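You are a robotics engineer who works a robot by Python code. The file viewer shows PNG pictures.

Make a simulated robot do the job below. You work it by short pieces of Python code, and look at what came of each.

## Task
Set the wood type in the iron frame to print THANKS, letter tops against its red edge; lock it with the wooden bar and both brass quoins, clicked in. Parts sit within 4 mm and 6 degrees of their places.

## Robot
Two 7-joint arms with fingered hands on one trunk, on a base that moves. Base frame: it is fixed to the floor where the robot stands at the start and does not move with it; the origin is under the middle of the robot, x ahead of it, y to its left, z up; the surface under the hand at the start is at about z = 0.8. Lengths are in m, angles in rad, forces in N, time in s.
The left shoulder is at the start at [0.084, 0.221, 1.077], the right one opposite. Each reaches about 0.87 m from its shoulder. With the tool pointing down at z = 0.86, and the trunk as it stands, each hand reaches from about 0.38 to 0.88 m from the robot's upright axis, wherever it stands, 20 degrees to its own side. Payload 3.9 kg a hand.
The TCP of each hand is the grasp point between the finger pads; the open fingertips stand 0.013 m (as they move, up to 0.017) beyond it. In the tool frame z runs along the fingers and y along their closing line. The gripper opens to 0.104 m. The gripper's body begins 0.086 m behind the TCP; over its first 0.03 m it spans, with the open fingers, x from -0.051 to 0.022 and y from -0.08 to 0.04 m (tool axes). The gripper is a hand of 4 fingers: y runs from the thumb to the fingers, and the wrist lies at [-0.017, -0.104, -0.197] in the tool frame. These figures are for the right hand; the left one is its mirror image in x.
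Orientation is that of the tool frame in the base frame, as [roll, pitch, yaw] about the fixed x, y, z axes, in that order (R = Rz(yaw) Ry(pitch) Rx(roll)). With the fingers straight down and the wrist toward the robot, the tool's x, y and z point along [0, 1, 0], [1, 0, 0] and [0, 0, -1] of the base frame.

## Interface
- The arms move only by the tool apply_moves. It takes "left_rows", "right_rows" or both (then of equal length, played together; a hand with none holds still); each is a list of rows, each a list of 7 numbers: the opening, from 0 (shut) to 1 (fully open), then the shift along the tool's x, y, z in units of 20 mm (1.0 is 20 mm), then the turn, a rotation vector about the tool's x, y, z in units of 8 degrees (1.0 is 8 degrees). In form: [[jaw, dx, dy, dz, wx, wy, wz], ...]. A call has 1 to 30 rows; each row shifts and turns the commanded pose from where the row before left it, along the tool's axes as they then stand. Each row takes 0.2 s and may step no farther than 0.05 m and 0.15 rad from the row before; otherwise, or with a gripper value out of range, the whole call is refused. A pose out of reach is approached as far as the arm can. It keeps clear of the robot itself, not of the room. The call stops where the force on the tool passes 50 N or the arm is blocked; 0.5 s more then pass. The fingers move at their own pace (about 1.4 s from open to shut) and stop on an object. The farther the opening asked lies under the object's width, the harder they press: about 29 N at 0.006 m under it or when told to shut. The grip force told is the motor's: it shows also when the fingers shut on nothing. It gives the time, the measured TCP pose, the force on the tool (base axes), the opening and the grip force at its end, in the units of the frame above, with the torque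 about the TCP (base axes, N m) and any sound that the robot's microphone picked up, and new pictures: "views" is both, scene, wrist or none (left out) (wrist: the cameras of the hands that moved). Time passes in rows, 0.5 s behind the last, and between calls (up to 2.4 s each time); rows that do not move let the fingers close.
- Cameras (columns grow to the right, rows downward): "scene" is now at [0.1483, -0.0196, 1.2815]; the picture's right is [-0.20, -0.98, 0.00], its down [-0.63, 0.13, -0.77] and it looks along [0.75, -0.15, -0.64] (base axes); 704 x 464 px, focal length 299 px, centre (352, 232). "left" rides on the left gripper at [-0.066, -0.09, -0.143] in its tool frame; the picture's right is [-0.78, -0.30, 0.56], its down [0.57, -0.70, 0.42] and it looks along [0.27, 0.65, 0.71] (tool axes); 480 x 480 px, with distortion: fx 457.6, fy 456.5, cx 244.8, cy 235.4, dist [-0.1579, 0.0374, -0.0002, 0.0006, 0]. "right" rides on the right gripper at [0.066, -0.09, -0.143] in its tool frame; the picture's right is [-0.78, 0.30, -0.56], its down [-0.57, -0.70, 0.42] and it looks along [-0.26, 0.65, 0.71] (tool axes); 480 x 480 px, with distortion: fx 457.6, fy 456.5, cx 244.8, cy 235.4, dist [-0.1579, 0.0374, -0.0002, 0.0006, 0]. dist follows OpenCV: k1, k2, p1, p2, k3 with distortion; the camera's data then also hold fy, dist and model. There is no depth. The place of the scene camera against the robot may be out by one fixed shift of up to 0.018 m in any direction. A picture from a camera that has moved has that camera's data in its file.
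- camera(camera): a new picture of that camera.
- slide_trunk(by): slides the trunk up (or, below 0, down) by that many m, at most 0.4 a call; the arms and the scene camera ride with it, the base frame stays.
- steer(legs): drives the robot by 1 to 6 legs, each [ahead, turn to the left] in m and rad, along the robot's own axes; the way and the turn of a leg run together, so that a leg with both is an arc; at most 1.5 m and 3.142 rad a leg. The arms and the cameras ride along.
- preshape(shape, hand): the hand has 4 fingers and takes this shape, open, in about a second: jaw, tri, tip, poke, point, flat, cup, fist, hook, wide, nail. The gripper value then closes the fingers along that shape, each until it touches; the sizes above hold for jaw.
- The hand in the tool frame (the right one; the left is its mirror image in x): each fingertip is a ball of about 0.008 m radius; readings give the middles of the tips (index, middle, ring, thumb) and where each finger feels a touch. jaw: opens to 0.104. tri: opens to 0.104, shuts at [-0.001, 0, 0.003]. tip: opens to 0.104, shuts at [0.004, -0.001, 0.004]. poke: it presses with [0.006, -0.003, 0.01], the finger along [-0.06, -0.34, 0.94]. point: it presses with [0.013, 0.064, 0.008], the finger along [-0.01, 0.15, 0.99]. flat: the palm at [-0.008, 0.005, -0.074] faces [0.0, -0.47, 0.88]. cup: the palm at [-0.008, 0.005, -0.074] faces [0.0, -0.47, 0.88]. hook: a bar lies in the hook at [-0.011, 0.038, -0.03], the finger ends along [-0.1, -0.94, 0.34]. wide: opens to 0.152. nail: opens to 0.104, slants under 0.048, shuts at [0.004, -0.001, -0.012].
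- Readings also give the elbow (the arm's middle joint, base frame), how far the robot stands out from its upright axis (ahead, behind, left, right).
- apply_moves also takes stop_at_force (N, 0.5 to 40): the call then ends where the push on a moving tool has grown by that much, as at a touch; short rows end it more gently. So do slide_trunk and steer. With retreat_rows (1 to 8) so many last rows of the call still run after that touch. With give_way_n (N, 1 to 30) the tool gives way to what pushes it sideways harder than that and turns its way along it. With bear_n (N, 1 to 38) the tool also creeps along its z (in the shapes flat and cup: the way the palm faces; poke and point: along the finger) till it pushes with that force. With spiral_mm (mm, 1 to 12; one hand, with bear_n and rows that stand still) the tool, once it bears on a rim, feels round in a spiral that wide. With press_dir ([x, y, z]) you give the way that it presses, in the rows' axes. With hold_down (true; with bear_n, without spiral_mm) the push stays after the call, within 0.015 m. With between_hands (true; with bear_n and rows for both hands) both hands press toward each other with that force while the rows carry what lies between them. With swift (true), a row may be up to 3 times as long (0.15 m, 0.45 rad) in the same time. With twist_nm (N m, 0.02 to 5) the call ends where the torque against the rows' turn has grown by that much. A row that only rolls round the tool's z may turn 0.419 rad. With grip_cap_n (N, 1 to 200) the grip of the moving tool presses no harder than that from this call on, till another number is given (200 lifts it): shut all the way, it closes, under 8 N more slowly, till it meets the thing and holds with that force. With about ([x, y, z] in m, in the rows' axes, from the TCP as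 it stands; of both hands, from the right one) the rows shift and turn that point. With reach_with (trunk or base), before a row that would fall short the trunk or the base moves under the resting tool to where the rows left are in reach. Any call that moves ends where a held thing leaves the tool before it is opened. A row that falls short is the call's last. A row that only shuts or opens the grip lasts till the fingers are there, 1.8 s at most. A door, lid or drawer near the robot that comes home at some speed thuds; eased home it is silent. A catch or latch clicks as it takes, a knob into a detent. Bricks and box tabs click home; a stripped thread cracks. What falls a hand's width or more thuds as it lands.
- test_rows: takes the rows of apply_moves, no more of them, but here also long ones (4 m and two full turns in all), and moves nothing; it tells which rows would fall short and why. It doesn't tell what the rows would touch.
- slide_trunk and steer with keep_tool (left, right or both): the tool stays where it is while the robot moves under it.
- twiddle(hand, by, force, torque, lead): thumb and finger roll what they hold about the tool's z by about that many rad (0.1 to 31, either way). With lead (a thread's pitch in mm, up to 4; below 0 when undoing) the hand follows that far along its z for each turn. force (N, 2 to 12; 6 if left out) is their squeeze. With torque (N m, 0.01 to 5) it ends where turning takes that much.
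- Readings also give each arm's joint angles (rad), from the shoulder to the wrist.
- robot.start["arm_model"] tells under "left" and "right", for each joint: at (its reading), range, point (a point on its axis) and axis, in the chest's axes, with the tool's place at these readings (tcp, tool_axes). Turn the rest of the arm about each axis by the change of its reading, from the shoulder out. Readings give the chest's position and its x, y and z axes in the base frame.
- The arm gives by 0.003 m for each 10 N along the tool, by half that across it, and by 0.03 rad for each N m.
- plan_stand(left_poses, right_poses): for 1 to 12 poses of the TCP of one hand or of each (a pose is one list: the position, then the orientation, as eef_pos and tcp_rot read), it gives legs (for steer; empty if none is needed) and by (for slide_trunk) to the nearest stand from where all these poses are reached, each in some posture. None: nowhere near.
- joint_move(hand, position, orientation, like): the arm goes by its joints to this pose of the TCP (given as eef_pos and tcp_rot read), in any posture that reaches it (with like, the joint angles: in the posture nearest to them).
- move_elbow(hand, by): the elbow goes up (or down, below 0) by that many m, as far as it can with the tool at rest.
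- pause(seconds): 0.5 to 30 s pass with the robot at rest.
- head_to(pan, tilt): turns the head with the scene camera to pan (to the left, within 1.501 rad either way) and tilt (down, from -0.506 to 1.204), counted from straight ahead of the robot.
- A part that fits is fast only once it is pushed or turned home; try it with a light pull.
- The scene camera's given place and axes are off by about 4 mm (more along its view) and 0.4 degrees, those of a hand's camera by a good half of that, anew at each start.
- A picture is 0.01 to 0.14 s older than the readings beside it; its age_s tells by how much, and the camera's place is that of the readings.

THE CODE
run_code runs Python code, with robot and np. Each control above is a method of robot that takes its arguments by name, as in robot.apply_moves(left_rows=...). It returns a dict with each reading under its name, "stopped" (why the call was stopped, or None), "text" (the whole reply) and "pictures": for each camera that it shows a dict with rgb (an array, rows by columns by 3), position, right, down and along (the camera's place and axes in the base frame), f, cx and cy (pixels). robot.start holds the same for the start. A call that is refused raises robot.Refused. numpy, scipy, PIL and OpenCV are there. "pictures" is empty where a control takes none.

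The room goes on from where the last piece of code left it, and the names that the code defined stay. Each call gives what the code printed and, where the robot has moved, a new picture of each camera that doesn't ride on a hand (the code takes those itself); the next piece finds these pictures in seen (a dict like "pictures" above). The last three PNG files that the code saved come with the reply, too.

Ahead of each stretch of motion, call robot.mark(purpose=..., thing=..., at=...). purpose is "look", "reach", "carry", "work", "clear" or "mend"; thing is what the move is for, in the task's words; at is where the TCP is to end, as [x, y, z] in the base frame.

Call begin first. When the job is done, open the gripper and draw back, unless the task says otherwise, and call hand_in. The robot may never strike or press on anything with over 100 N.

Request:
begin()

```text
The code runs in /workdir/runs/start0.
time: 0.0
left_eef_pos: [0.6289, 0.4566, 1.04]
left_tcp_rot: [3.141, -0.001, 1.569]
left_contact_force: [-0.3, 0.1, 0.6]
left_ft_torque: [-0.02, 0.03, 0.02]
left_grip_width: 0.1038
left_grip_force: 0.0
left_shape: jaw
left_fingertips: [[-0.0118, 0.0594, 0.0027], [0.0108, 0.0592, 0.0036], [0.0344, 0.0599, -0.0011], [0.0003, -0.0596, 0.0015]]
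left_joint angles: [0.773, 1.134, -0.058, 1.546, 1.075, -1.609, 0.215]
left_elbow: [0.2393, 0.4616, 1.0264]
right_eef_pos: [0.474, -0.3765, 1.0561]
right_tcp_rot: [3.141, 0.0, 1.57]
right_contact_force: [-0.4, -0.1, -0.1]
right_ft_torque: [-0.02, 0.01, 0.03]
right_grip_width: 0.1037
right_grip_force: 0.1
right_shape: jaw
right_fingertips: [[0.0113, 0.0591, 0.0025], [-0.0103, 0.0598, 0.0036], [-0.0344, 0.0588, 0.0001], [0.0, -0.0605, 0.0007]]
right_joint angles: [-0.017, 1.511, 0.567, 2.213, 1.478, -1.52, 0.606]
right_elbow: [0.0911, -0.5126, 1.0677]
trunk travel left (down, up): [-0.524, 0.416]
robot x, y, heading: [-0.0, 0.0008, -0.002]
stands out: [0.706, 0.235, 0.533, 0.581]
chest position: [-0.0005, 0.0004, 1.07]
chest axes: [[1.0, 0.0, -0.0002], [0.0, 1.0, 0.0], [0.0002, 0.0, 1.0]]
head pan, tilt: [-0.197, 0.693]
at 0 s; pictures: scene
```

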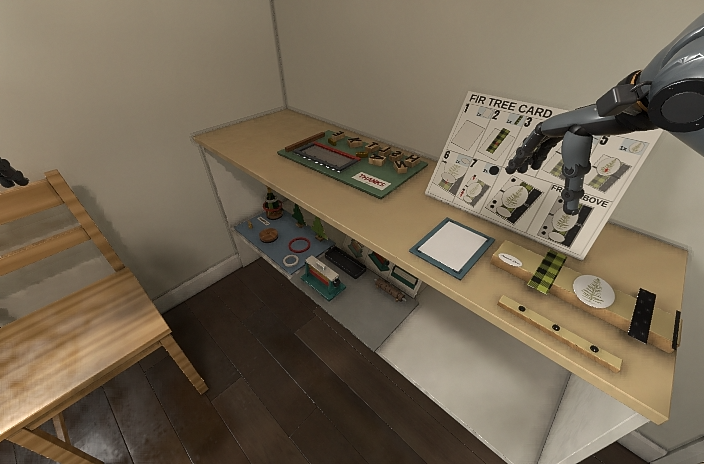

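```python
import numpy as np, cv2
from PIL import Image
print(robot.start.keys())
p=robot.start['pictures']['scene']
print({k:v for k,v in p.items() if k!='rgb'})
def save(img,name,box=None,s=1):
    im=img if box is None else img[box[1]:box[3],box[0]:box[2]]
    if s!=1: im=cv2.resize(im,None,fx=s,fy=s,interpolation=cv2.INTER_CUBIC)
    Image.fromarray(im).save(name)
save(p['rgb'],'a.png',(260,110,440,210),6)
save(p['rgb'],'b.png',None,2)
def ray(p,u,v):
    if 'dist' in p and p['dist'] is not None and np.any(np.array(p['dist'])!=0):
        K=np.array([[p['f'],0,p['cx']],[0,p.get('fy',p['f']),p['cy']],[0,0,1.]])
        x,y=cv2.undistortPoints(np.array([[[u,v]]],float),K,np.array(p['dist'],float))[0,0]
    else:
        x=(u-p['cx'])/p['f'];y=(v-p['cy'])/p['f']
    return np.array(p['along'])+x*np.array(p['right'])+y*np.array(p['down'])
def hit(p,u,v,z):
    d=ray(p,u,v);o=np.array(p['position']);return o+d*(z-o[2])/d[2]
for uv in [(191,137),(287,108),(667,423),(688,248),(277,152),(380,198),(427,164),(330,131)]:
    print(uv,hit(p,*uv,0.8).round(3))
for uv in [(207,392),(376,351),(243,268),(60,440)]:
    print('floor',uv,hit(p,*uv,0.0).round(3))
print(robot.start['arm_model'])
print(robot.start['text'])
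```

```text
dict_keys(['stopped', 'text', 'time', 'left_eef_pos', 'left_tcp_rot', 'left_contact_force', 'left_ft_torque', 'left_grip_width', 'left_grip_force', 'left_shape', 'left_fingertips', 'left_joint angles', 'left_elbow', 'right_eef_pos', 'right_tcp_rot', 'right_contact_force', 'right_ft_torque', 'right_grip_width', 'right_grip_force', 'right_shape', 'right_fingertips', 'right_joint angles', 'right_elbow', 'trunk travel left (down, up)', 'robot x, y, heading', 'stands out', 'chest position', 'chest axes', 'head pan, tilt', 'pictures', 'arm_model'])
{'position': array([ 0.1483, -0.0196,  1.2815]), 'right': array([-0.196 , -0.9806,  0.    ]), 'down': array([-0.6262,  0.1251, -0.7696]), 'along': array([ 0.7546, -0.1509, -0.6386]), 'f': 299.4, 'cx': 352.0, 'cy': 232.0, 'age_s': 0.049}
(191, 137) [1.441 0.391 0.8  ]
(287, 108) [ 1.739 -0.004  0.8  ]
(667, 423) [ 0.212 -0.49   0.8  ]
(688, 248) [ 0.503 -0.901  0.8  ]
(277, 152) [1.228 0.049 0.8  ]
(380, 198) [ 0.854 -0.244  0.8  ]
(427, 164) [ 1.028 -0.461  0.8  ]
(330, 131) [ 1.394 -0.173  0.8  ]
floor (207, 392) [0.777 0.457 0.   ]
floor (376, 351) [ 0.813 -0.264  0.   ]
floor (243, 268) [1.464 0.368 0.   ]
floor (60, 440) [0.706 0.955 0.   ]
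{'left': {'at': [0.77283, 1.13464, -0.05847, 1.54601, 1.0753, -1.60954, 0.21502], 'range': [[-1.15192, 2.96706], [-0.40143, 2.56563], [-2.56563, 2.56563], [0.03491, 2.51327], [-2.86234, 2.86234], [-2.00713, 2.00713], [-3.00197, 3.00197]], 'point': [[0.0698, 0.1535, 0.0001], [0.0842, 0.2213, 0.0057], [0.1248, 0.2951, -0.0152], [0.2419, 0.4601, -0.0452], [0.3378, 0.4624, 0.0147], [0.5236, 0.4731, 0.166], [0.5567, 0.4731, 0.122]], 'axis': [[0.0, -0.9553, -0.2955], [0.7159, -0.2063, 0.667], [-0.4687, -0.8501, 0.2402], [0.4748, -0.4717, -0.743], [-0.7562, 0.2132, -0.6186], [-0.1703, -0.977, -0.1285], [-0.6019, -0.0001, 0.7985]], 'slides': [False, False, False, False, False, False, False], 'tcp': [0.628, 0.4563, -0.0306], 'tool_axes': [[-0.0001, 1.0, 0.0], [1.0, 0.0001, 0.0002], [0.0002, 0.0, -1.0]]}, 'right': {'at': [-0.01728, 1.51093, 0.56688, 2.21343, 1.47812, -1.52053, 0.60545], 'range': [[-1.15192, 2.96706], [-0.40143, 2.56563], [-2.56563, 2.56563], [0.03491, 2.51327], [-2.86234, 2.86234], [-2.00713, 2.00713], [-3.00197, 3.00197]], 'point': [[0.0698, -0.1536, 0.0001], [0.0695, -0.2231, 0.0001], [0.069, -0.3097, -0.0051], [0.0931, -0.5128, -0.0017], [0.183, -0.4752, 0.0557], [0.3699, -0.3939, 0.182], [0.403, -0.3939, 0.1381]], 'axis': [[0.0, -0.9553, 0.2955], [-0.9999, 0.0051, 0.0164], [-0.0061, -0.9982, -0.0598], [-0.5234, -0.0478, 0.8507], [0.6857, 0.569, 0.4539], [0.4552, -0.8218, 0.3427], [0.6017, 0.0003, -0.7987]], 'slides': [False, False, False, False, False, False, False], 'tcp': [0.4743, -0.3771, -0.0145], 'tool_axes': [[-0.0007, 1.0, -0.0002], [1.0, 0.0007, -0.0001], [-0.0001, -0.0002, -1.0]]}}
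time: 0.0
left_eef_pos: [0.6289, 0.4566, 1.04]
left_tcp_rot: [3.141, -0.001, 1.569]
left_contact_force: [-0.3, 0.1, 0.6]
left_ft_torque: [-0.02, 0.03, 0.02]
left_grip_width: 0.1038
left_grip_force: 0.0
left_shape: jaw
left_fingertips: [[-0.0118, 0.0594, 0.0027], [0.0108, 0.0592, 0.0036], [0.0344, 0.0599, -0.0011], [0.0003, -0.0596, 0.0015]]
left_joint angles: [0.773, 1.134, -0.058, 1.546, 1.075, -1.609, 0.215]
left_elbow: [0.2393, 0.4616, 1.0264]
right_eef_pos: [0.474, -0.3765, 1.0561]
right_tcp_rot: [3.141, 0.0, 1.57]
right_contact_force: [-0.4, -0.1, -0.1]
right_ft_torque: [-0.02, 0.01, 0.03]
right_grip_width: 0.1037
right_grip_force: 0.1
right_shape: jaw
right_fingertips: [[0.0113, 0.0591, 0.0025], [-0.0103, 0.0598, 0.0036], [-0.0344, 0.0588, 0.0001], [0.0, -0.0605, 0.0007]]
right_joint angles: [-0.017, 1.511, 0.567, 2.213, 1.478, -1.52, 0.606]
right_elbow: [0.0911, -0.5126, 1.0677]
trunk travel left (down, up): [-0.524, 0.416]
robot x, y, heading: [-0.0, 0.0008, -0.002]
stands out: [0.706, 0.235, 0.533, 0.581]
chest position: [-0.0005, 0.0004, 1.07]
chest axes: [[1.0, 0.0, -0.0002], [0.0, 1.0, 0.0], [0.0002, 0.0, 1.0]]
head pan, tilt: [-0.197, 0.693]
at 0 s; pictures: a.png, b.png
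```

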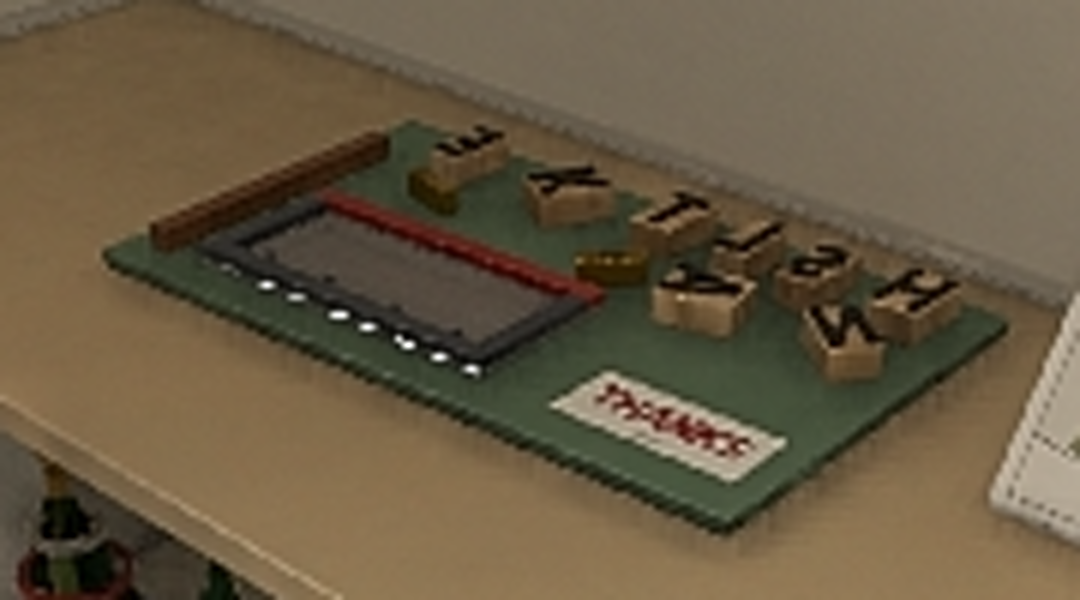

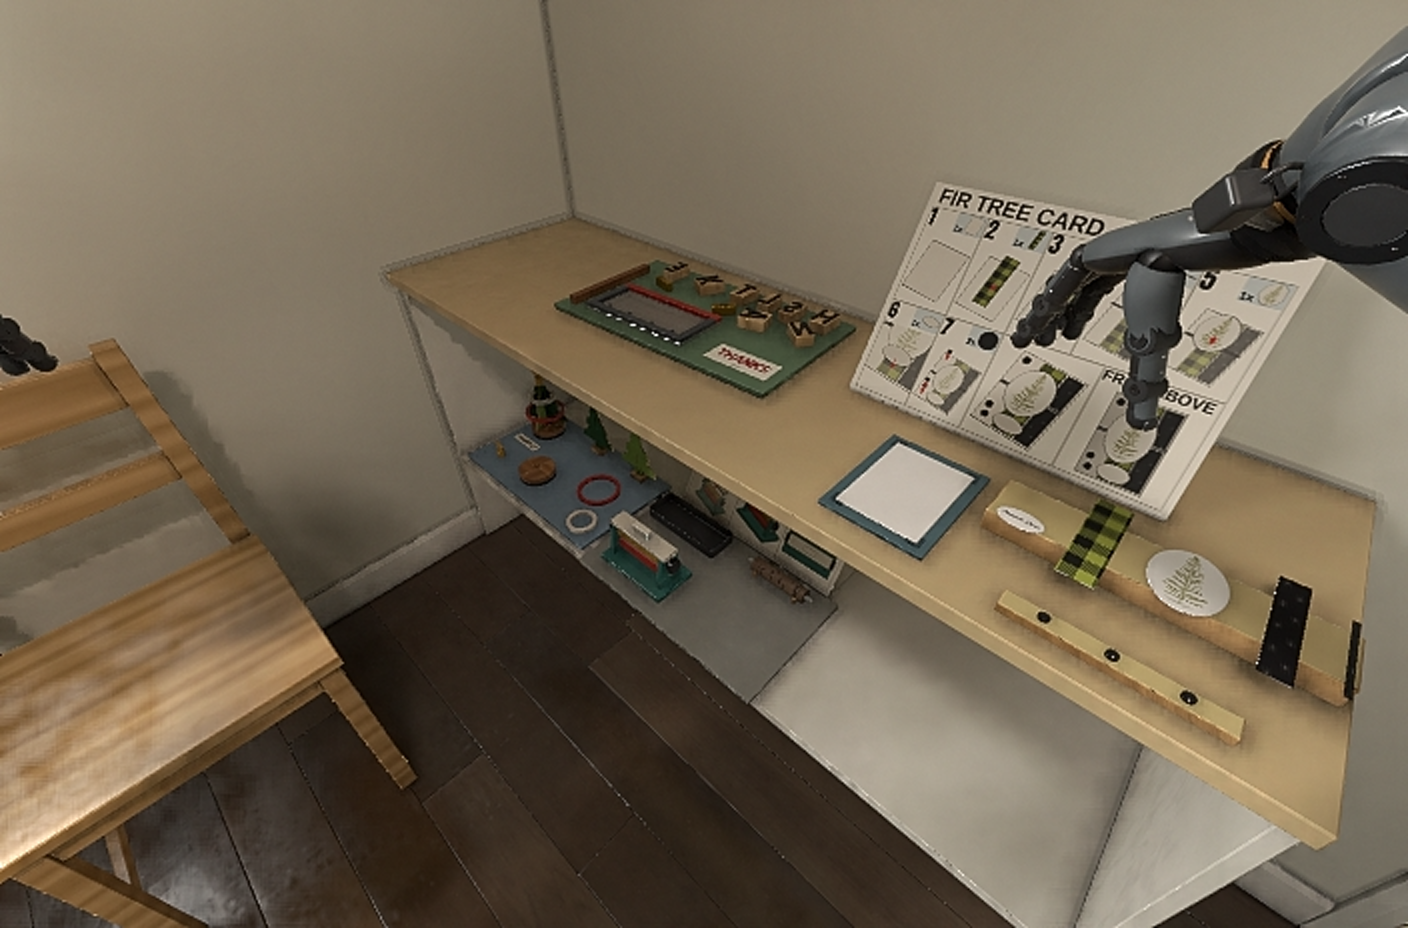

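```python
robot.mark(purpose="look",thing="floor and chair in front of the bench",at=[0.474,-0.3765,1.0561])
r=robot.head_to(pan=0.45,tilt=0.95)
p1=r['pictures']['scene']
save(p1['rgb'],'a.png',None,2)
print({k:v for k,v in p1.items() if k!='rgb'})
```

```text
{'position': array([0.1258, 0.0364, 1.2577]), 'right': array([ 4.336e-01, -9.011e-01, -1.000e-04]), 'down': array([-0.7325, -0.3525, -0.5823]), 'along': array([ 0.5247,  0.2526, -0.8129]), 'f': 299.4, 'cx': 352.0, 'cy': 232.0, 'age_s': 0.045}
at 1 s; pictures: scene, a.png
```

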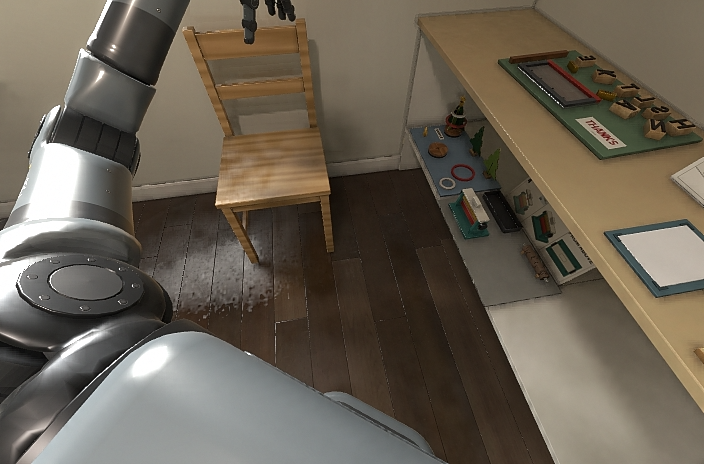

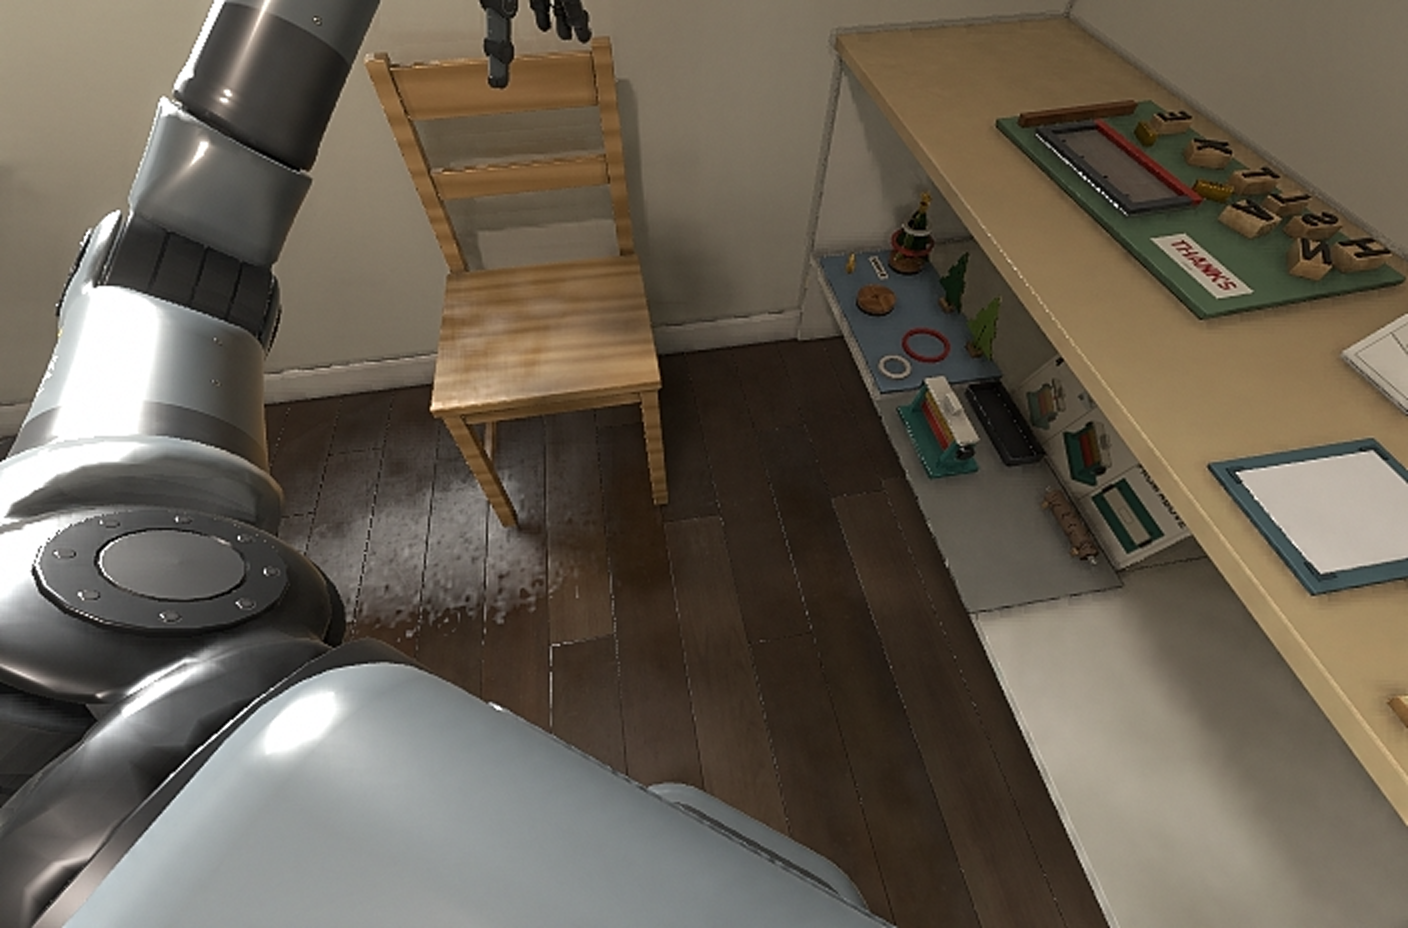

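```python
p0=robot.start['pictures']['scene']
for n,uv,z in [('chair legR',(330.5,252),0),('chair legL',(255,263),0),('seat R',(330.5,193),0.45),('seat L',(215.5,205),0.45),('bench far corner',(417,16),0.8),('bench edge',(703,405),0.8),('base floor',(549,463),0.0),('base floor2',(488,307),0.0),('tray FL',(498,60),0.8),('tray FR',(600,159),0.8),('tray BR',(702,140),0.8),('tray BL',(575,50),0.8),('wall',(400,169),0),('wall',(135,201),0),('backtop R',(300,19),0.9)]:
    print(n,hit(p1,*uv,z).round(3))
def tri(obs):
    A=np.zeros((3,3));b=np.zeros(3)
    for p,u,v in obs:
        d=ray(p,u,v);d/=np.linalg.norm(d);M=np.eye(3)-np.outer(d,d);A+=M;b+=M@np.array(p['position'])
    return np.linalg.solve(A,b)
print(hit(p0,171,330,0.45), hit(p0,207,392,0))
```

```text
chair legR [0.782 0.47  0.   ]
chair legL [ 0.57   0.768 -0.   ]
seat R [0.771 0.434 0.45 ]
seat L [0.543 0.775 0.45 ]
bench far corner [1.463 0.399 0.8  ]
bench edge [ 0.369 -0.365  0.8  ]
base floor [ 0.37  -0.574  0.   ]
base floor2 [ 0.832 -0.285  0.   ]
tray FL [1.233 0.051 0.8  ]
tray FR [ 0.851 -0.242  0.8  ]
tray BR [ 1.033 -0.463  0.8  ]
tray BL [ 1.415 -0.167  0.8  ]
wall [1.489 0.369 0.   ]
wall [0.604 1.611 0.   ]
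backtop R [0.997 0.629 0.9  ]
[0.77215082 0.43126692 0.45      ] [0.77677375 0.45749195 0.        ]
at 1 s; pictures: none, as the robot has not moved
```

```python
save(p1['rgb'],'a.png',(280,340,520,464),5)
save(p1['rgb'],'b.png',(480,30,704,170),6)
from scipy.spatial.transform import Rotation as Rot
for uv in [(325,394),(345,392),(415,428),(432,452)]:
    print([hit(p1,*uv,z).round(3) for z in (0.2,0.3,0.5)])
S=np.array([np.cos(0.609),np.sin(0.609)]);N=np.array([np.sin(0.609),-np.cos(0.609)])
pts={'E':(585,60),'K':(605,74),'T':(626,88),'L':(644,97),'S':(656,108),'H':(679,124),'A':(624,105),'N':(656,125),'q1':(573,65),'q2':(606,93),'bar':(538,55),'frame':(558,84)}
for k,uv in pts.items():
    h=hit(p1,*uv,0.825);print(k,h.round(3),round(h[:2]@S,3),round(h[:2]@N,3))
for k in ['left','right']:
    c=robot.camera(camera=k)['pictures'][k]
    save(c['rgb'],k+'.png') if k=='right' else None
```

```text
[array([0.209, 0.171, 0.2  ]), array([0.202, 0.158, 0.3  ]), array([0.186, 0.133, 0.5  ])]
[array([0.242, 0.117, 0.2  ]), array([0.231, 0.109, 0.3  ]), array([0.209, 0.094, 0.5  ])]
[array([ 0.247, -0.112,  0.2  ]), array([ 0.235, -0.098,  0.3  ]), array([ 0.212, -0.07 ,  0.5  ])]
[array([ 0.213, -0.174,  0.2  ]), array([ 0.205, -0.154,  0.3  ]), array([ 0.188, -0.115,  0.5  ])]
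E [ 1.286 -0.186  0.825] 0.948 0.888
K [ 1.219 -0.24   0.825] 0.863 0.894
T [ 1.16  -0.29   0.825] 0.785 0.902
L [ 1.13  -0.331  0.825] 0.738 0.918
S [ 1.086 -0.354  0.825] 0.688 0.912
H [ 1.032 -0.397  0.825] 0.619 0.916
A [ 1.066 -0.282  0.825] 0.713 0.841
N [ 1.003 -0.347  0.825] 0.624 0.859
q1 [ 1.237 -0.155  0.825] 0.926 0.835
q2 [ 1.109 -0.241  0.825] 0.771 0.832
bar [ 1.259 -0.055  0.825] 1.001 0.765
frame [ 1.102 -0.123  0.825] 0.834 0.731
at 1 s; pictures: a.png, b.png, right.png
```

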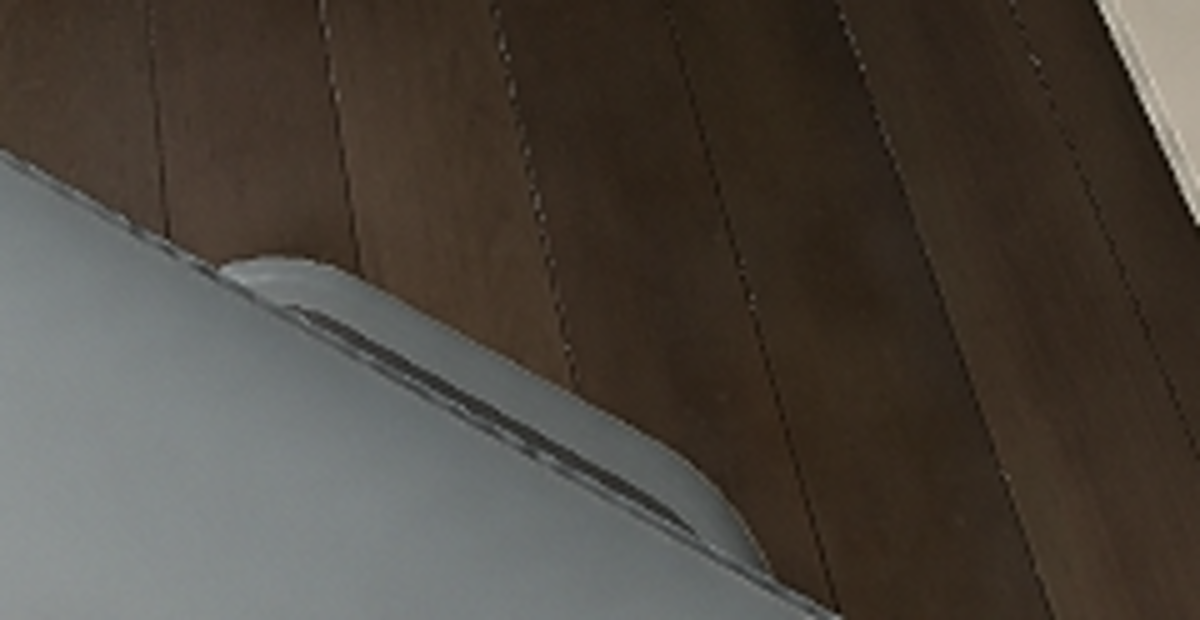

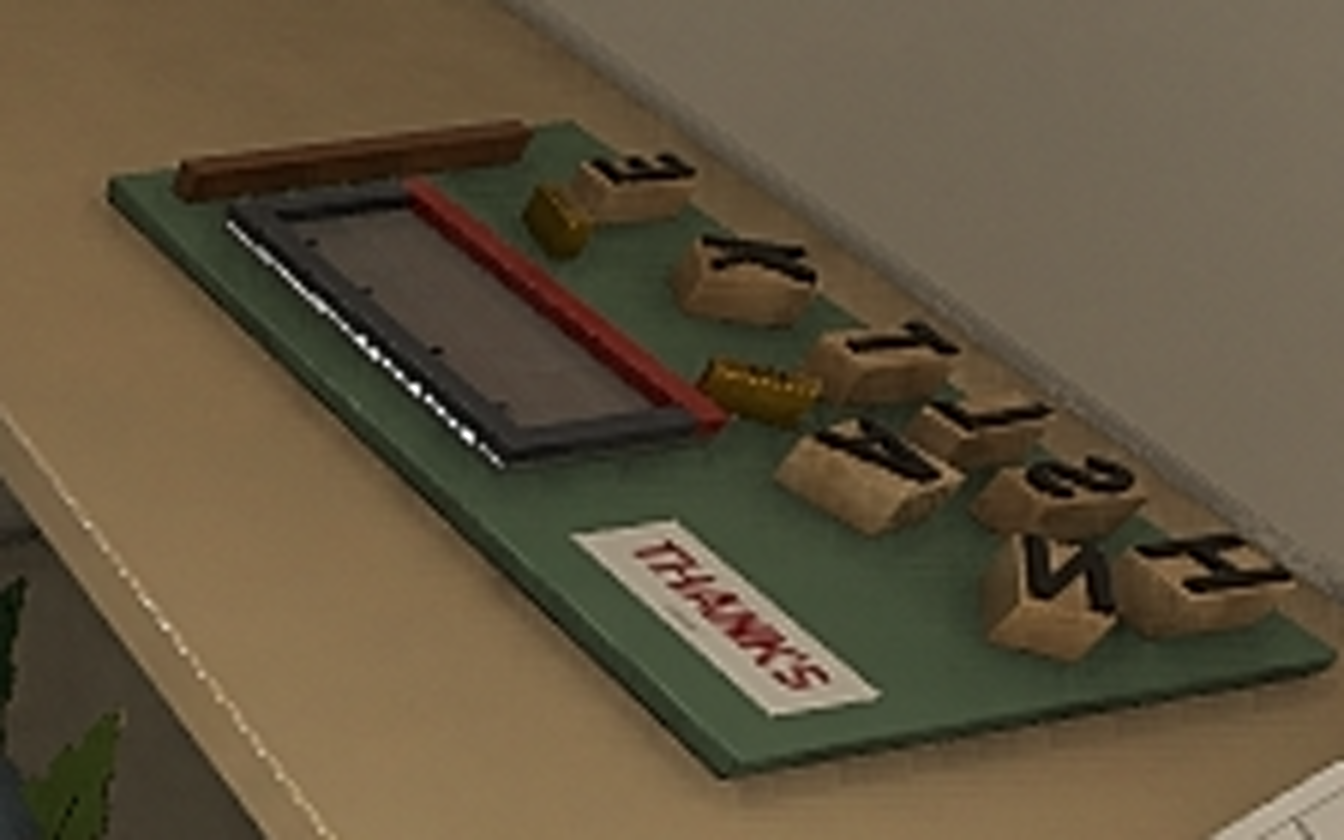

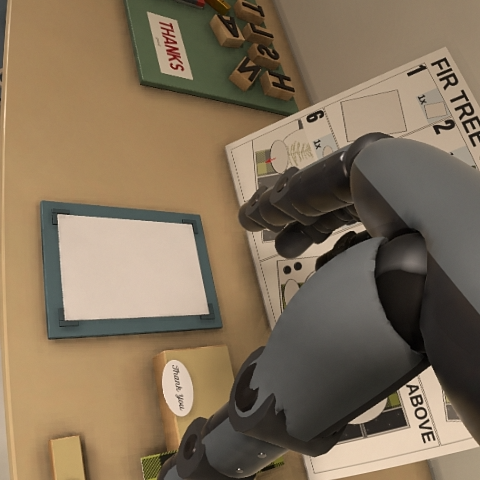

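```python
from scipy.optimize import least_squares
def sim(legs,x=0,y=0,h=0,n=30):
    out=[]
    for L,a in legs:
        for i in range(n):
            x+=L/n*np.cos(h+a/n/2);y+=L/n*np.sin(h+a/n/2);h+=a/n;out.append((x,y,h))
    return np.array(out)
tgt=0.555*S+0.185*N; H=-0.86
print(tgt)
for L1 in (0.05,0.1,0.2,0.3):
    f=lambda q: sim([(L1,q[0]),(q[1],H-q[0])])[-1,:2]-tgt
    q=least_squares(f,[0.9,0.5]).x
    P=sim([(L1,q[0]),(q[1],H-q[0])])
    def w(px,py): return np.c_[P[:,0]+px*np.cos(P[:,2])-py*np.sin(P[:,2]),P[:,1]+px*np.sin(P[:,2])+py*np.cos(P[:,2])]
    print(L1,q.round(3),'chair',np.linalg.norm(P[:,:2]-[0.771,0.434],axis=1).min().round(3),'lh smax',(w(0.706,0.5)@S).max().round(3),'rh nmax',(w(0.55,-0.43)@N).max().round(3),'nmin',(P[:,:2]@N).min().round(3))
# three legs
for L2 in (0.2,0.3,0.4):
    f=lambda q: sim([(0.08,q[0]),(L2,0),(q[1],H-q[0])])[-1,:2]-tgt
    q=least_squares(f,[0.9,0.5]).x
    P=sim([(0.08,q[0]),(L2,0),(q[1],H-q[0])])
    print(L2,q.round(3),'chair',np.linalg.norm(P[:,:2]-[0.771,0.434],axis=1).min().round(3),'lh smax',(w(0.706,0.5)@S).max().round(3),'rh nmax',(w(0.55,-0.43)@N).max().round(3),'nmin',(P[:,:2]@N).min().round(3))
```

```text
[0.56105116 0.16574559]
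0.05 [1.369 0.674] chair 0.338 lh smax 1.323 rh nmax 0.78 nmin -0.087
0.1 [1.302 0.611] chair 0.338 lh smax 1.328 rh nmax 0.783 nmin -0.069
0.2 [1.164 0.487] chair 0.338 lh smax 1.339 rh nmax 0.791 nmin -0.031
0.3 [1.022 0.363] chair 0.338 lh smax 1.352 rh nmax 0.804 nmin 0.006
0.2 [0.807 0.395] chair 0.338 lh smax 1.34 rh nmax 0.792 nmin -0.028
0.3 [0.611 0.265] chair 0.338 lh smax 1.356 rh nmax 0.807 nmin 0.002
0.4 [0.449 0.136] chair 0.339 lh smax 1.381 rh nmax 0.835 nmin 0.002
at 1 s; pictures: none, as the robot has not moved
```

```python
robot.mark(purpose="reach",thing="stand at the bench in front of the wood type and iron frame",at=[1.317,-0.013,1.04])
r=robot.steer(legs=[[0.08,0.611],[0.3,0.0],[0.265,-1.471]])
print(r['text'])
r=robot.head_to(pan=0.28,tilt=0.75)
p2=r['pictures']['scene']
print({k:v for k,v in p2.items() if k!='rgb'})
save(p2['rgb'],'a.png',(210,150,490,320),5)
```

```text
time: 9.2
left_eef_pos: [1.331, -0.0401, 1.0398]
left_tcp_rot: [3.142, -0.001, 0.686]
left_contact_force: [-1.1, -0.6, 0.6]
left_ft_torque: [0.02, 0.0, 0.0]
left_grip_width: 0.1036
left_grip_force: 0.1
left_shape: jaw
left_fingertips: [[-0.0118, 0.0594, 0.0027], [0.0108, 0.0592, 0.0036], [0.0344, 0.0599, -0.0011], [0.0003, -0.0596, 0.0015]]
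left_joint angles: [0.773, 1.134, -0.058, 1.546, 1.075, -1.611, 0.215]
left_elbow: [1.0896, 0.2606, 1.0273]
right_eef_pos: [0.5868, -0.4482, 1.0571]
right_tcp_rot: [3.141, 0.0, 0.685]
right_contact_force: [0.0, 0.2, 0.6]
right_ft_torque: [0.0, 0.01, 0.01]
right_grip_width: 0.1036
right_grip_force: 0.1
right_shape: jaw
right_fingertips: [[0.0113, 0.0591, 0.0025], [-0.0103, 0.0598, 0.0036], [-0.0354, 0.0598, 0.0006], [0.0, -0.0605, 0.0007]]
right_joint angles: [-0.016, 1.511, 0.565, 2.213, 1.478, -1.522, 0.606]
right_elbow: [0.2384, -0.2391, 1.0687]
trunk travel left (down, up): [-0.524, 0.416]
robot x, y, heading: [0.5793, 0.1579, -0.886]
stands out: [0.705, 0.239, 0.533, 0.581]
chest position: [0.579, 0.1572, 1.0717]
chest axes: [[0.6331, -0.774, 0.0], [0.774, 0.6331, -0.0002], [0.0001, 0.0001, 1.0]]
head pan, tilt: [0.449, 0.949]
cut short: leg 3
{'position': array([0.6903, 0.0633, 1.2758]), 'right': array([-0.5709, -0.821 ,  0.    ]), 'down': array([-0.5598,  0.3892, -0.7315]), 'along': array([ 0.6006, -0.4176, -0.6818]), 'f': 299.4, 'cx': 352.0, 'cy': 232.0, 'age_s': 0.049}
at 10 s; pictures: scene, a.png
```

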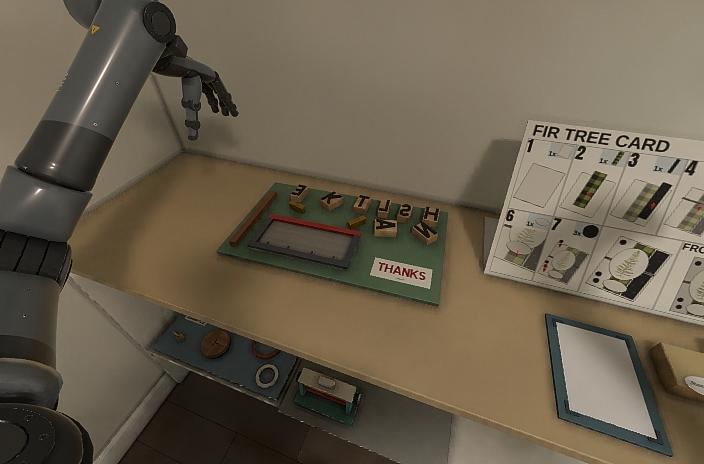

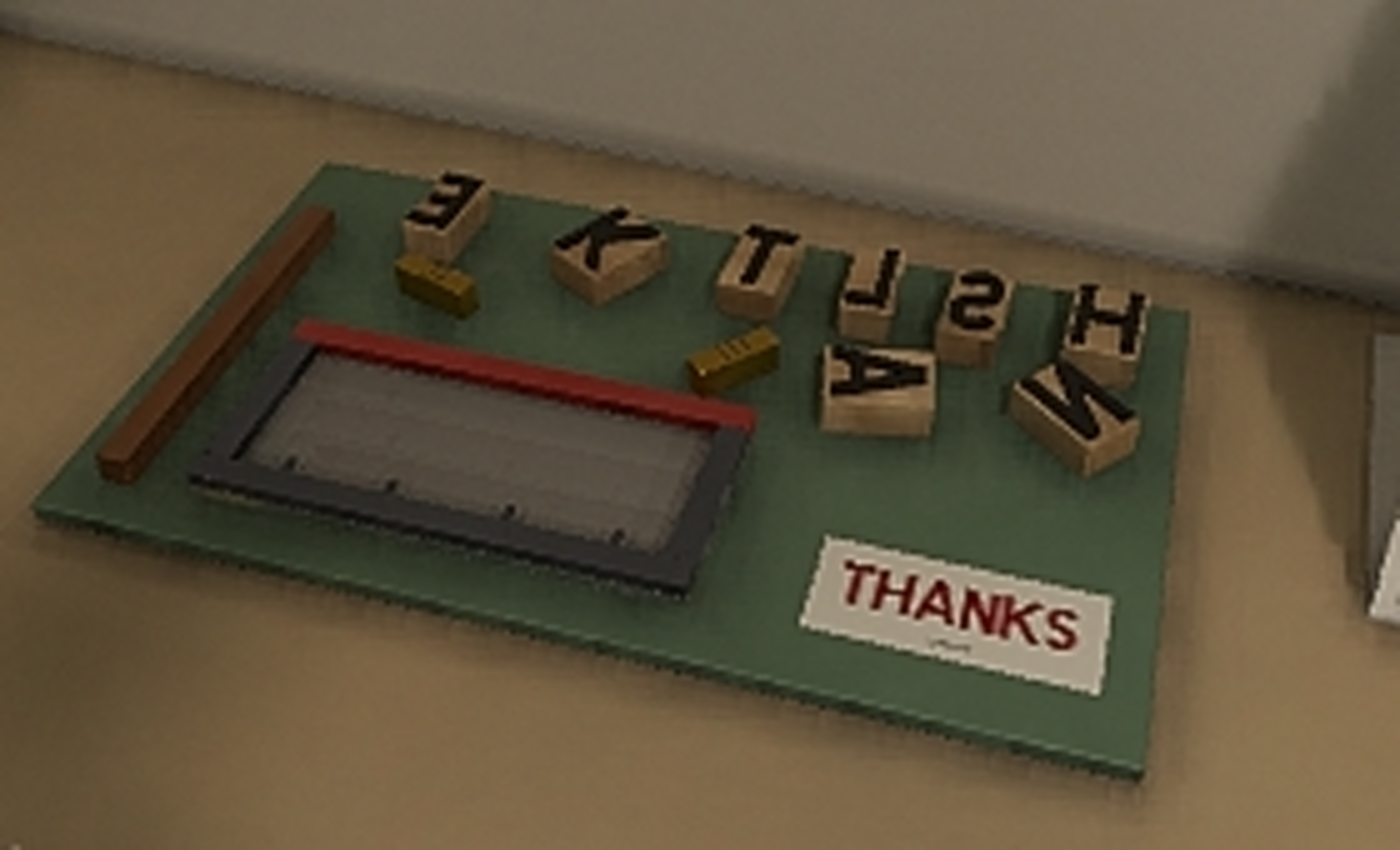

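```python
def proj(p,P):
    P=np.atleast_2d(P).astype(float)-np.array(p['position'])
    x=P@np.array(p['right']);y=P@np.array(p['down']);z=P@np.array(p['along'])
    x=x/z;y=y/z
    if p.get('dist') is not None:
        k1,k2,t1,t2,k3=p['dist'];r2=x*x+y*y;g=1+k1*r2+k2*r2**2+k3*r2**3
        x,y=x*g+2*t1*x*y+t2*(r2+2*x*x),y*g+t1*(r2+2*y*y)+2*t2*x*y
    return np.c_[p['cx']+p['f']*x,p['cy']+p.get('fy',p['f'])*y]
# tray frame: a to the right as seen by the robot, b away from it
TH=-0.915
O=np.array([1.12,-0.15])
def AB(th): return np.array([np.sin(th),-np.cos(th)]),np.array([np.cos(th),np.sin(th)])
A_,B_=AB(TH)
def W(a,b,z): 
    a,b,z=np.broadcast_arrays(np.asarray(a,float),np.asarray(b,float),np.asarray(z,float))
    return np.stack([O[0]+a*A_[0]+b*B_[0],O[1]+a*A_[1]+b*B_[1],z],-1)
def T(P): 
    P=np.asarray(P);d=P[...,:2]-O;return np.stack([d@A_,d@B_,P[...,2]],-1)
def ortho(p,z,a0,a1,b0,b1,res=0.0004,grid=0.02,gain=1.0):
    aa,bb=np.meshgrid(np.arange(a0,a1,res),np.arange(b1,b0,-res))
    uv=proj(p,W(aa,bb,z).reshape(-1,3)).reshape(*aa.shape,2).astype(np.float32)
    im=cv2.remap(p['rgb'],uv[...,0],uv[...,1],cv2.INTER_CUBIC)
    im=np.clip(im.astype(float)*gain,0,255).astype(np.uint8)
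    if grid:
        ov=im.copy()
        for a in np.arange(np.ceil(a0/grid-1e-9)*grid,a1,grid):
            x=int(round((a-a0)/res));cv2.line(ov,(x,0),(x,im.shape[0]),(0,255,255),1);cv2.putText(im,'%d'%round(a*1000),(x+2,12),0,0.4,(255,255,255),1);cv2.putText(ov,'%d'%round(a*1000),(x+2,12),0,0.4,(255,255,255),1)
        for b in np.arange(np.ceil(b0/grid-1e-9)*grid,b1,grid):
            y=int(round((b1-b)/res));cv2.line(ov,(0,y),(im.shape[1],y),(0,255,255),1);cv2.putText(im,'%d'%round(b*1000),(2,y-2),0,0.4,(255,255,255),1);cv2.putText(ov,'%d'%round(b*1000),(2,y-2),0,0.4,(255,255,255),1)
        im=cv2.addWeighted(im,0.75,ov,0.25,0)
    return im
def avgcam(k,n=6):
    ps=[robot.camera(camera=k)['pictures'][k] for i in range(n)]
    p=dict(ps[-1]);p['rgb']=np.mean([q['rgb'].astype(float) for q in ps],0).round().astype(np.uint8);return p
p2=avgcam('scene',4)
save(ortho(p2,0.83,-0.25,0.29,-0.14,0.2,gain=1.6),'a.png')
cl=robot.camera(camera='left');print(cl['text'][:200]);cl=cl['pictures']['left'];cr=robot.camera(camera='right')['pictures']['right']
print({k:v for k,v in cl.items() if k!='rgb'})
save(np.hstack([cl['rgb'],cr['rgb']]),'b.png')
# triangulate tray corners from the three head views
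for n,o in {'FL':[(p0,277.5,152.5),(p1,498,60),(p2,216.8,252)],'FR':[(p0,380.5,197),(p1,600.3,157),(p2,438.5,304)],'BR':[(p0,427.5,163),(p1,702,138),(p2,447.6,212)]}.items():
    print(n,tri(o).round(4),T(tri(o)).round(4))
```

```text
taken
{'position': array([ 1.2215, -0.0151,  1.1837]), 'right': array([-0.7886, -0.2621, -0.5562]), 'down': array([-0.0013,  0.9053, -0.4248]), 'along': array([ 0.6149, -0.3343, -0.7143]), 'f': 457.6, 'cx': 244.8, 'cy': 235.4, 'fy': 456.5, 'dist': array([-0.1579,  0.0374, -0.0002,  0.0006,  0.    ]), 'model': 'radial', 'age_s': 0.034}
FL [1.2231 0.0493 0.8019] [-0.2032 -0.095   0.8019]
FR [ 0.8564 -0.2447  0.8018] [ 0.2667 -0.0857  0.8018]
BR [ 1.0286 -0.46    0.8055] [0.2615 0.19   0.8055]
at 10 s; pictures: a.png, b.png
```

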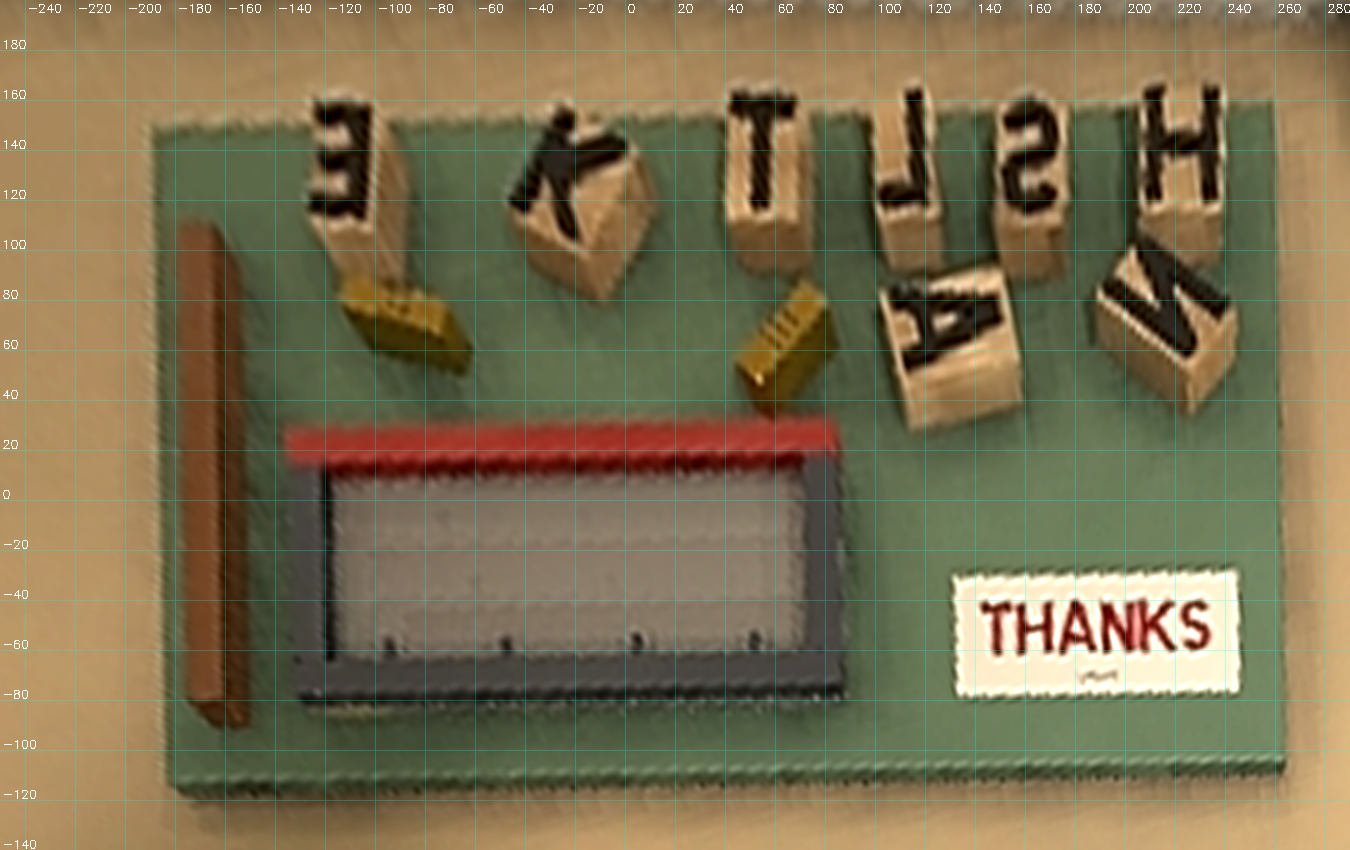

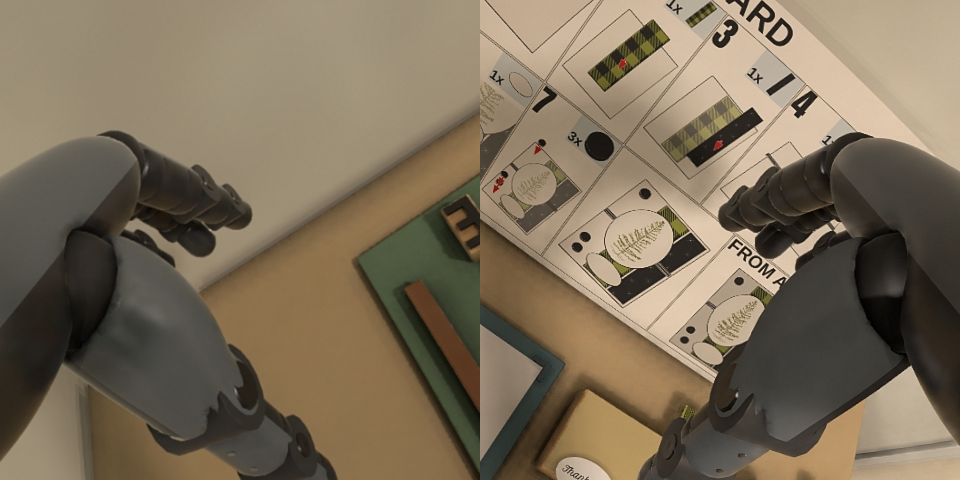

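```python
TH=-0.895; A_,B_=AB(TH)
def Rt(psi_deg,pitch=0,roll=0):
    t=TH+np.radians(psi_deg);y=np.array([np.cos(t),np.sin(t),0]);z=np.array([0,0,-1.]);R=np.c_[np.cross(y,z),y,z]
    return R@Rot.from_rotvec([np.radians(pitch),0,0]).as_matrix()@Rot.from_rotvec([0,np.radians(roll),0]).as_matrix()
def pose(r,h='left'): return np.array(r[h+'_eef_pos']),Rot.from_euler('xyz',r[h+'_tcp_rot']).as_matrix()
last=r
cmd={'left':pose(r),'right':pose(r,'right')}
def rows_from(P0,poses,jaws):
    p,R=P0;rows=[]
    for (q,Q),j in zip(poses,jaws):
        d=R.T@(q-p)/0.02;w=Rot.from_matrix(R.T@Q).as_rotvec()/np.radians(8)
        rows.append([float(np.clip(j,0,1)),*map(float,d),*map(float,w)]);p,R=q,Q
    return rows
def psi_of(R): 
    return (np.degrees(np.arctan2(R[1,1],R[0,1])-TH)+180)%360-180
def test(seq,h='left'):
    poses=[(W(*s[:3]),Rt(*s[3:])) for s in seq]
    t=robot.test_rows(**{h+'_rows':rows_from(cmd[h],poses,[0.6]*len(poses))});return t['text']
print(T(cmd['left'][0]),psi_of(cmd['left'][1]))
for name,seq in {
 'K pick/place':[(-0.02,0.14,0.9,58),(-0.02,0.14,0.825,58),(-0.05,0.05,0.88,-20),(-0.08,0.0,0.825,-90)],
 'K 148':[(-0.02,0.14,0.9,70),(-0.02,0.14,0.9,148),(-0.02,0.14,0.825,148)],
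 'K -122':[(-0.02,0.14,0.9,-60),(-0.02,0.14,0.825,-122)],
 'K 180':[(-0.02,0.14,0.825,-32),(-0.08,0.0,0.825,-110),(-0.08,0.0,0.825,-180)],
 'S':[(0.165,0.15,0.825,0)],'N':[(0.215,0.09,0.825,55)],'A':[(0.13,0.08,0.825,-82)],'H':[(0.225,0.15,0.825,0)],'bar':[(-0.175,0.02,0.82,-90),(-0.025,-0.04,0.82,0)],
 'q1':[(-0.095,0.08,0.82,-20),(-0.095,0.08,0.82,-110),(-0.075,-0.05,0.82,-90)],'q2':[(0.06,0.07,0.82,-35),(0.03,-0.05,0.82,-90)]}.items():
    print(name,'|',test(seq))
```

```text
[-0.23304041  0.04648902  1.0397    ] 0.5846507494106561
K pick/place | every row is in reach
left fingertips at the last pose, as now bent (base frame): [[1.128, -0.127, 0.823], [1.141, -0.146, 0.822], [1.156, -0.164, 0.826], [1.228, -0.062, 0.825]]
K 148 | left hand would fall short: row 2, 3 (row 2: the arm is stretched; short by 0.001 m and 0.785 rad; no clear posture reaches the last pose from here; it does with the base 0.2 m ahead and 0.0 to the left; with reach_with the robot looks for a place from which the rows are in reach)
left fingertips at the last pose, as now bent (base frame): [[1.227, -0.186, 0.823], [1.204, -0.188, 0.822], [1.18, -0.191, 0.826], [1.229, -0.306, 0.825]]
K -122 | left hand would fall short: row 2 (row 2: the arm is stretched; short by 0.049 m and 0.698 rad; no clear posture reaches the last pose from here; it does with the base 0.2 m ahead and 0.0 to the left; with reach_with the robot looks for a place from which the rows are in reach)
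left fingertips at the last pose, as now bent (base frame): [[1.162, -0.241, 0.823], [1.164, -0.264, 0.822], [1.167, -0.288, 0.826], [1.282, -0.239, 0.825]]
K 180 | every row is in reach
left fingertips at the last pose, as now bent (base frame): [[1.154, -0.046, 0.823], [1.135, -0.059, 0.822], [1.116, -0.074, 0.826], [1.219, -0.146, 0.825]]
S | every row is in reach
left fingertips at the last pose, as now bent (base frame): [[1.111, -0.423, 0.823], [1.13, -0.41, 0.822], [1.149, -0.395, 0.826], [1.046, -0.323, 0.825]]
N | every row is in reach
left fingertips at the last pose, as now bent (base frame): [[1.067, -0.362, 0.823], [1.067, -0.339, 0.822], [1.065, -0.315, 0.826], [0.947, -0.358, 0.825]]
A | every row is in reach
left fingertips at the last pose, as now bent (base frame): [[1.018, -0.328, 0.823], [1.034, -0.344, 0.822], [1.052, -0.361, 0.826], [1.109, -0.249, 0.825]]
H | every row is in reach
left fingertips at the last pose, as now bent (base frame): [[1.065, -0.461, 0.823], [1.083, -0.447, 0.822], [1.102, -0.432, 0.826], [1.0, -0.36, 0.825]]
bar | every row is in reach
left fingertips at the last pose, as now bent (base frame): [[1.141, -0.156, 0.818], [1.159, -0.142, 0.817], [1.178, -0.127, 0.821], [1.076, -0.056, 0.82]]
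q1 | left hand would fall short: row 2 (row 2: the arm is stretched; short by 0.001 m and 0.14 rad; another posture of the arm reaches the last pose; with reach_with the robot looks for a place from which the rows are in reach)
left fingertips at the last pose, as now bent (base frame): [[1.093, -0.091, 0.818], [1.106, -0.11, 0.817], [1.121, -0.128, 0.821], [1.193, -0.026, 0.82]]
q2 | every row is in reach
left fingertips at the last pose, as now bent (base frame): [[1.011, -0.157, 0.818], [1.024, -0.175, 0.817], [1.039, -0.194, 0.821], [1.111, -0.092, 0.82]]
at 10 s; pictures: scene
```

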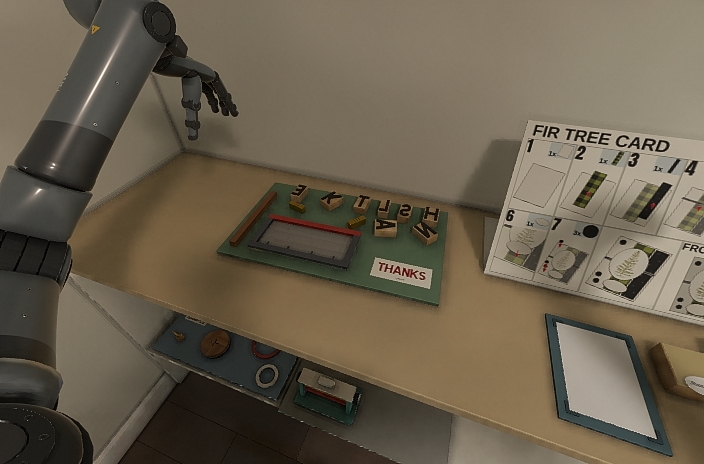

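```python
pl,Rl=pose(last)
CAMP=Rl.T@(cl['position']-pl);CAMR=Rl.T@np.c_[cl['right'],cl['down'],cl['along']]
print(CAMP,CAMR)
def camat(p,R):
    c=dict(cl);c['position']=p+R@CAMP;M=R@CAMR;c['right'],c['down'],c['along']=M.T;return c
K_=np.array([[cl['f'],0,cl['cx']],[0,cl['fy'],cl['cy']],[0,0,1.]])
uu,vv=np.meshgrid(np.arange(480.),np.arange(480.))
UN=cv2.undistortPoints(np.stack([uu,vv],-1).reshape(-1,1,2),K_,np.array(cl['dist'])).reshape(480,480,2)
g=cl['rgb'].astype(int);mask=np.zeros((480,480),np.uint8)
cv2.fillPoly(mask,[np.array([(0,185),(60,145),(110,132),(150,150),(210,170),(252,205),(240,228),(215,245),(200,258),(175,260),(200,290),(230,345),(265,395),(310,435),(335,480),(205,480),(160,455),(148,425),(70,360),(0,450)])],1)
def simview(s):
    c=camat(W(*s[:3]),Rt(*s[3:]));d=c['along']+UN[...,:1]*c['right']+UN[...,1:]*c['down']
    P=c['position']+d*((0.815-c['position'][2])/np.minimum(d[...,2:],-1e-3))
    uv=proj(p2,P.reshape(-1,3)).reshape(480,480,2).astype(np.float32)
    im=cv2.remap(p2['rgb'],uv[...,0],uv[...,1],cv2.INTER_LINEAR);im=np.clip(im*1.5,0,255).astype(np.uint8);im[mask>0]//=3
    cv2.putText(im,str(s),(5,20),0,0.5,(255,255,255),1);return im
c=[(-0.16,-0.02,0.98,0),(-0.14,-0.06,0.94,0),(-0.10,-0.02,0.93,-10),(-0.06,0.0,0.92,0),(0.06,0.06,0.91,0),(0.13,0.12,0.88,0)]
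ims=[simview(s) for s in c]
save(np.vstack([np.hstack(ims[:3]),np.hstack(ims[3:])]),'a.png')
```

```text
[-0.0684186  -0.08901196 -0.14403224] [[-0.77678993  0.57202866  0.2633252 ]
 [-0.29650081 -0.7011586   0.64847431]
 [ 0.55554431  0.42565789  0.71429959]]
at 10 s; pictures: a.png
```

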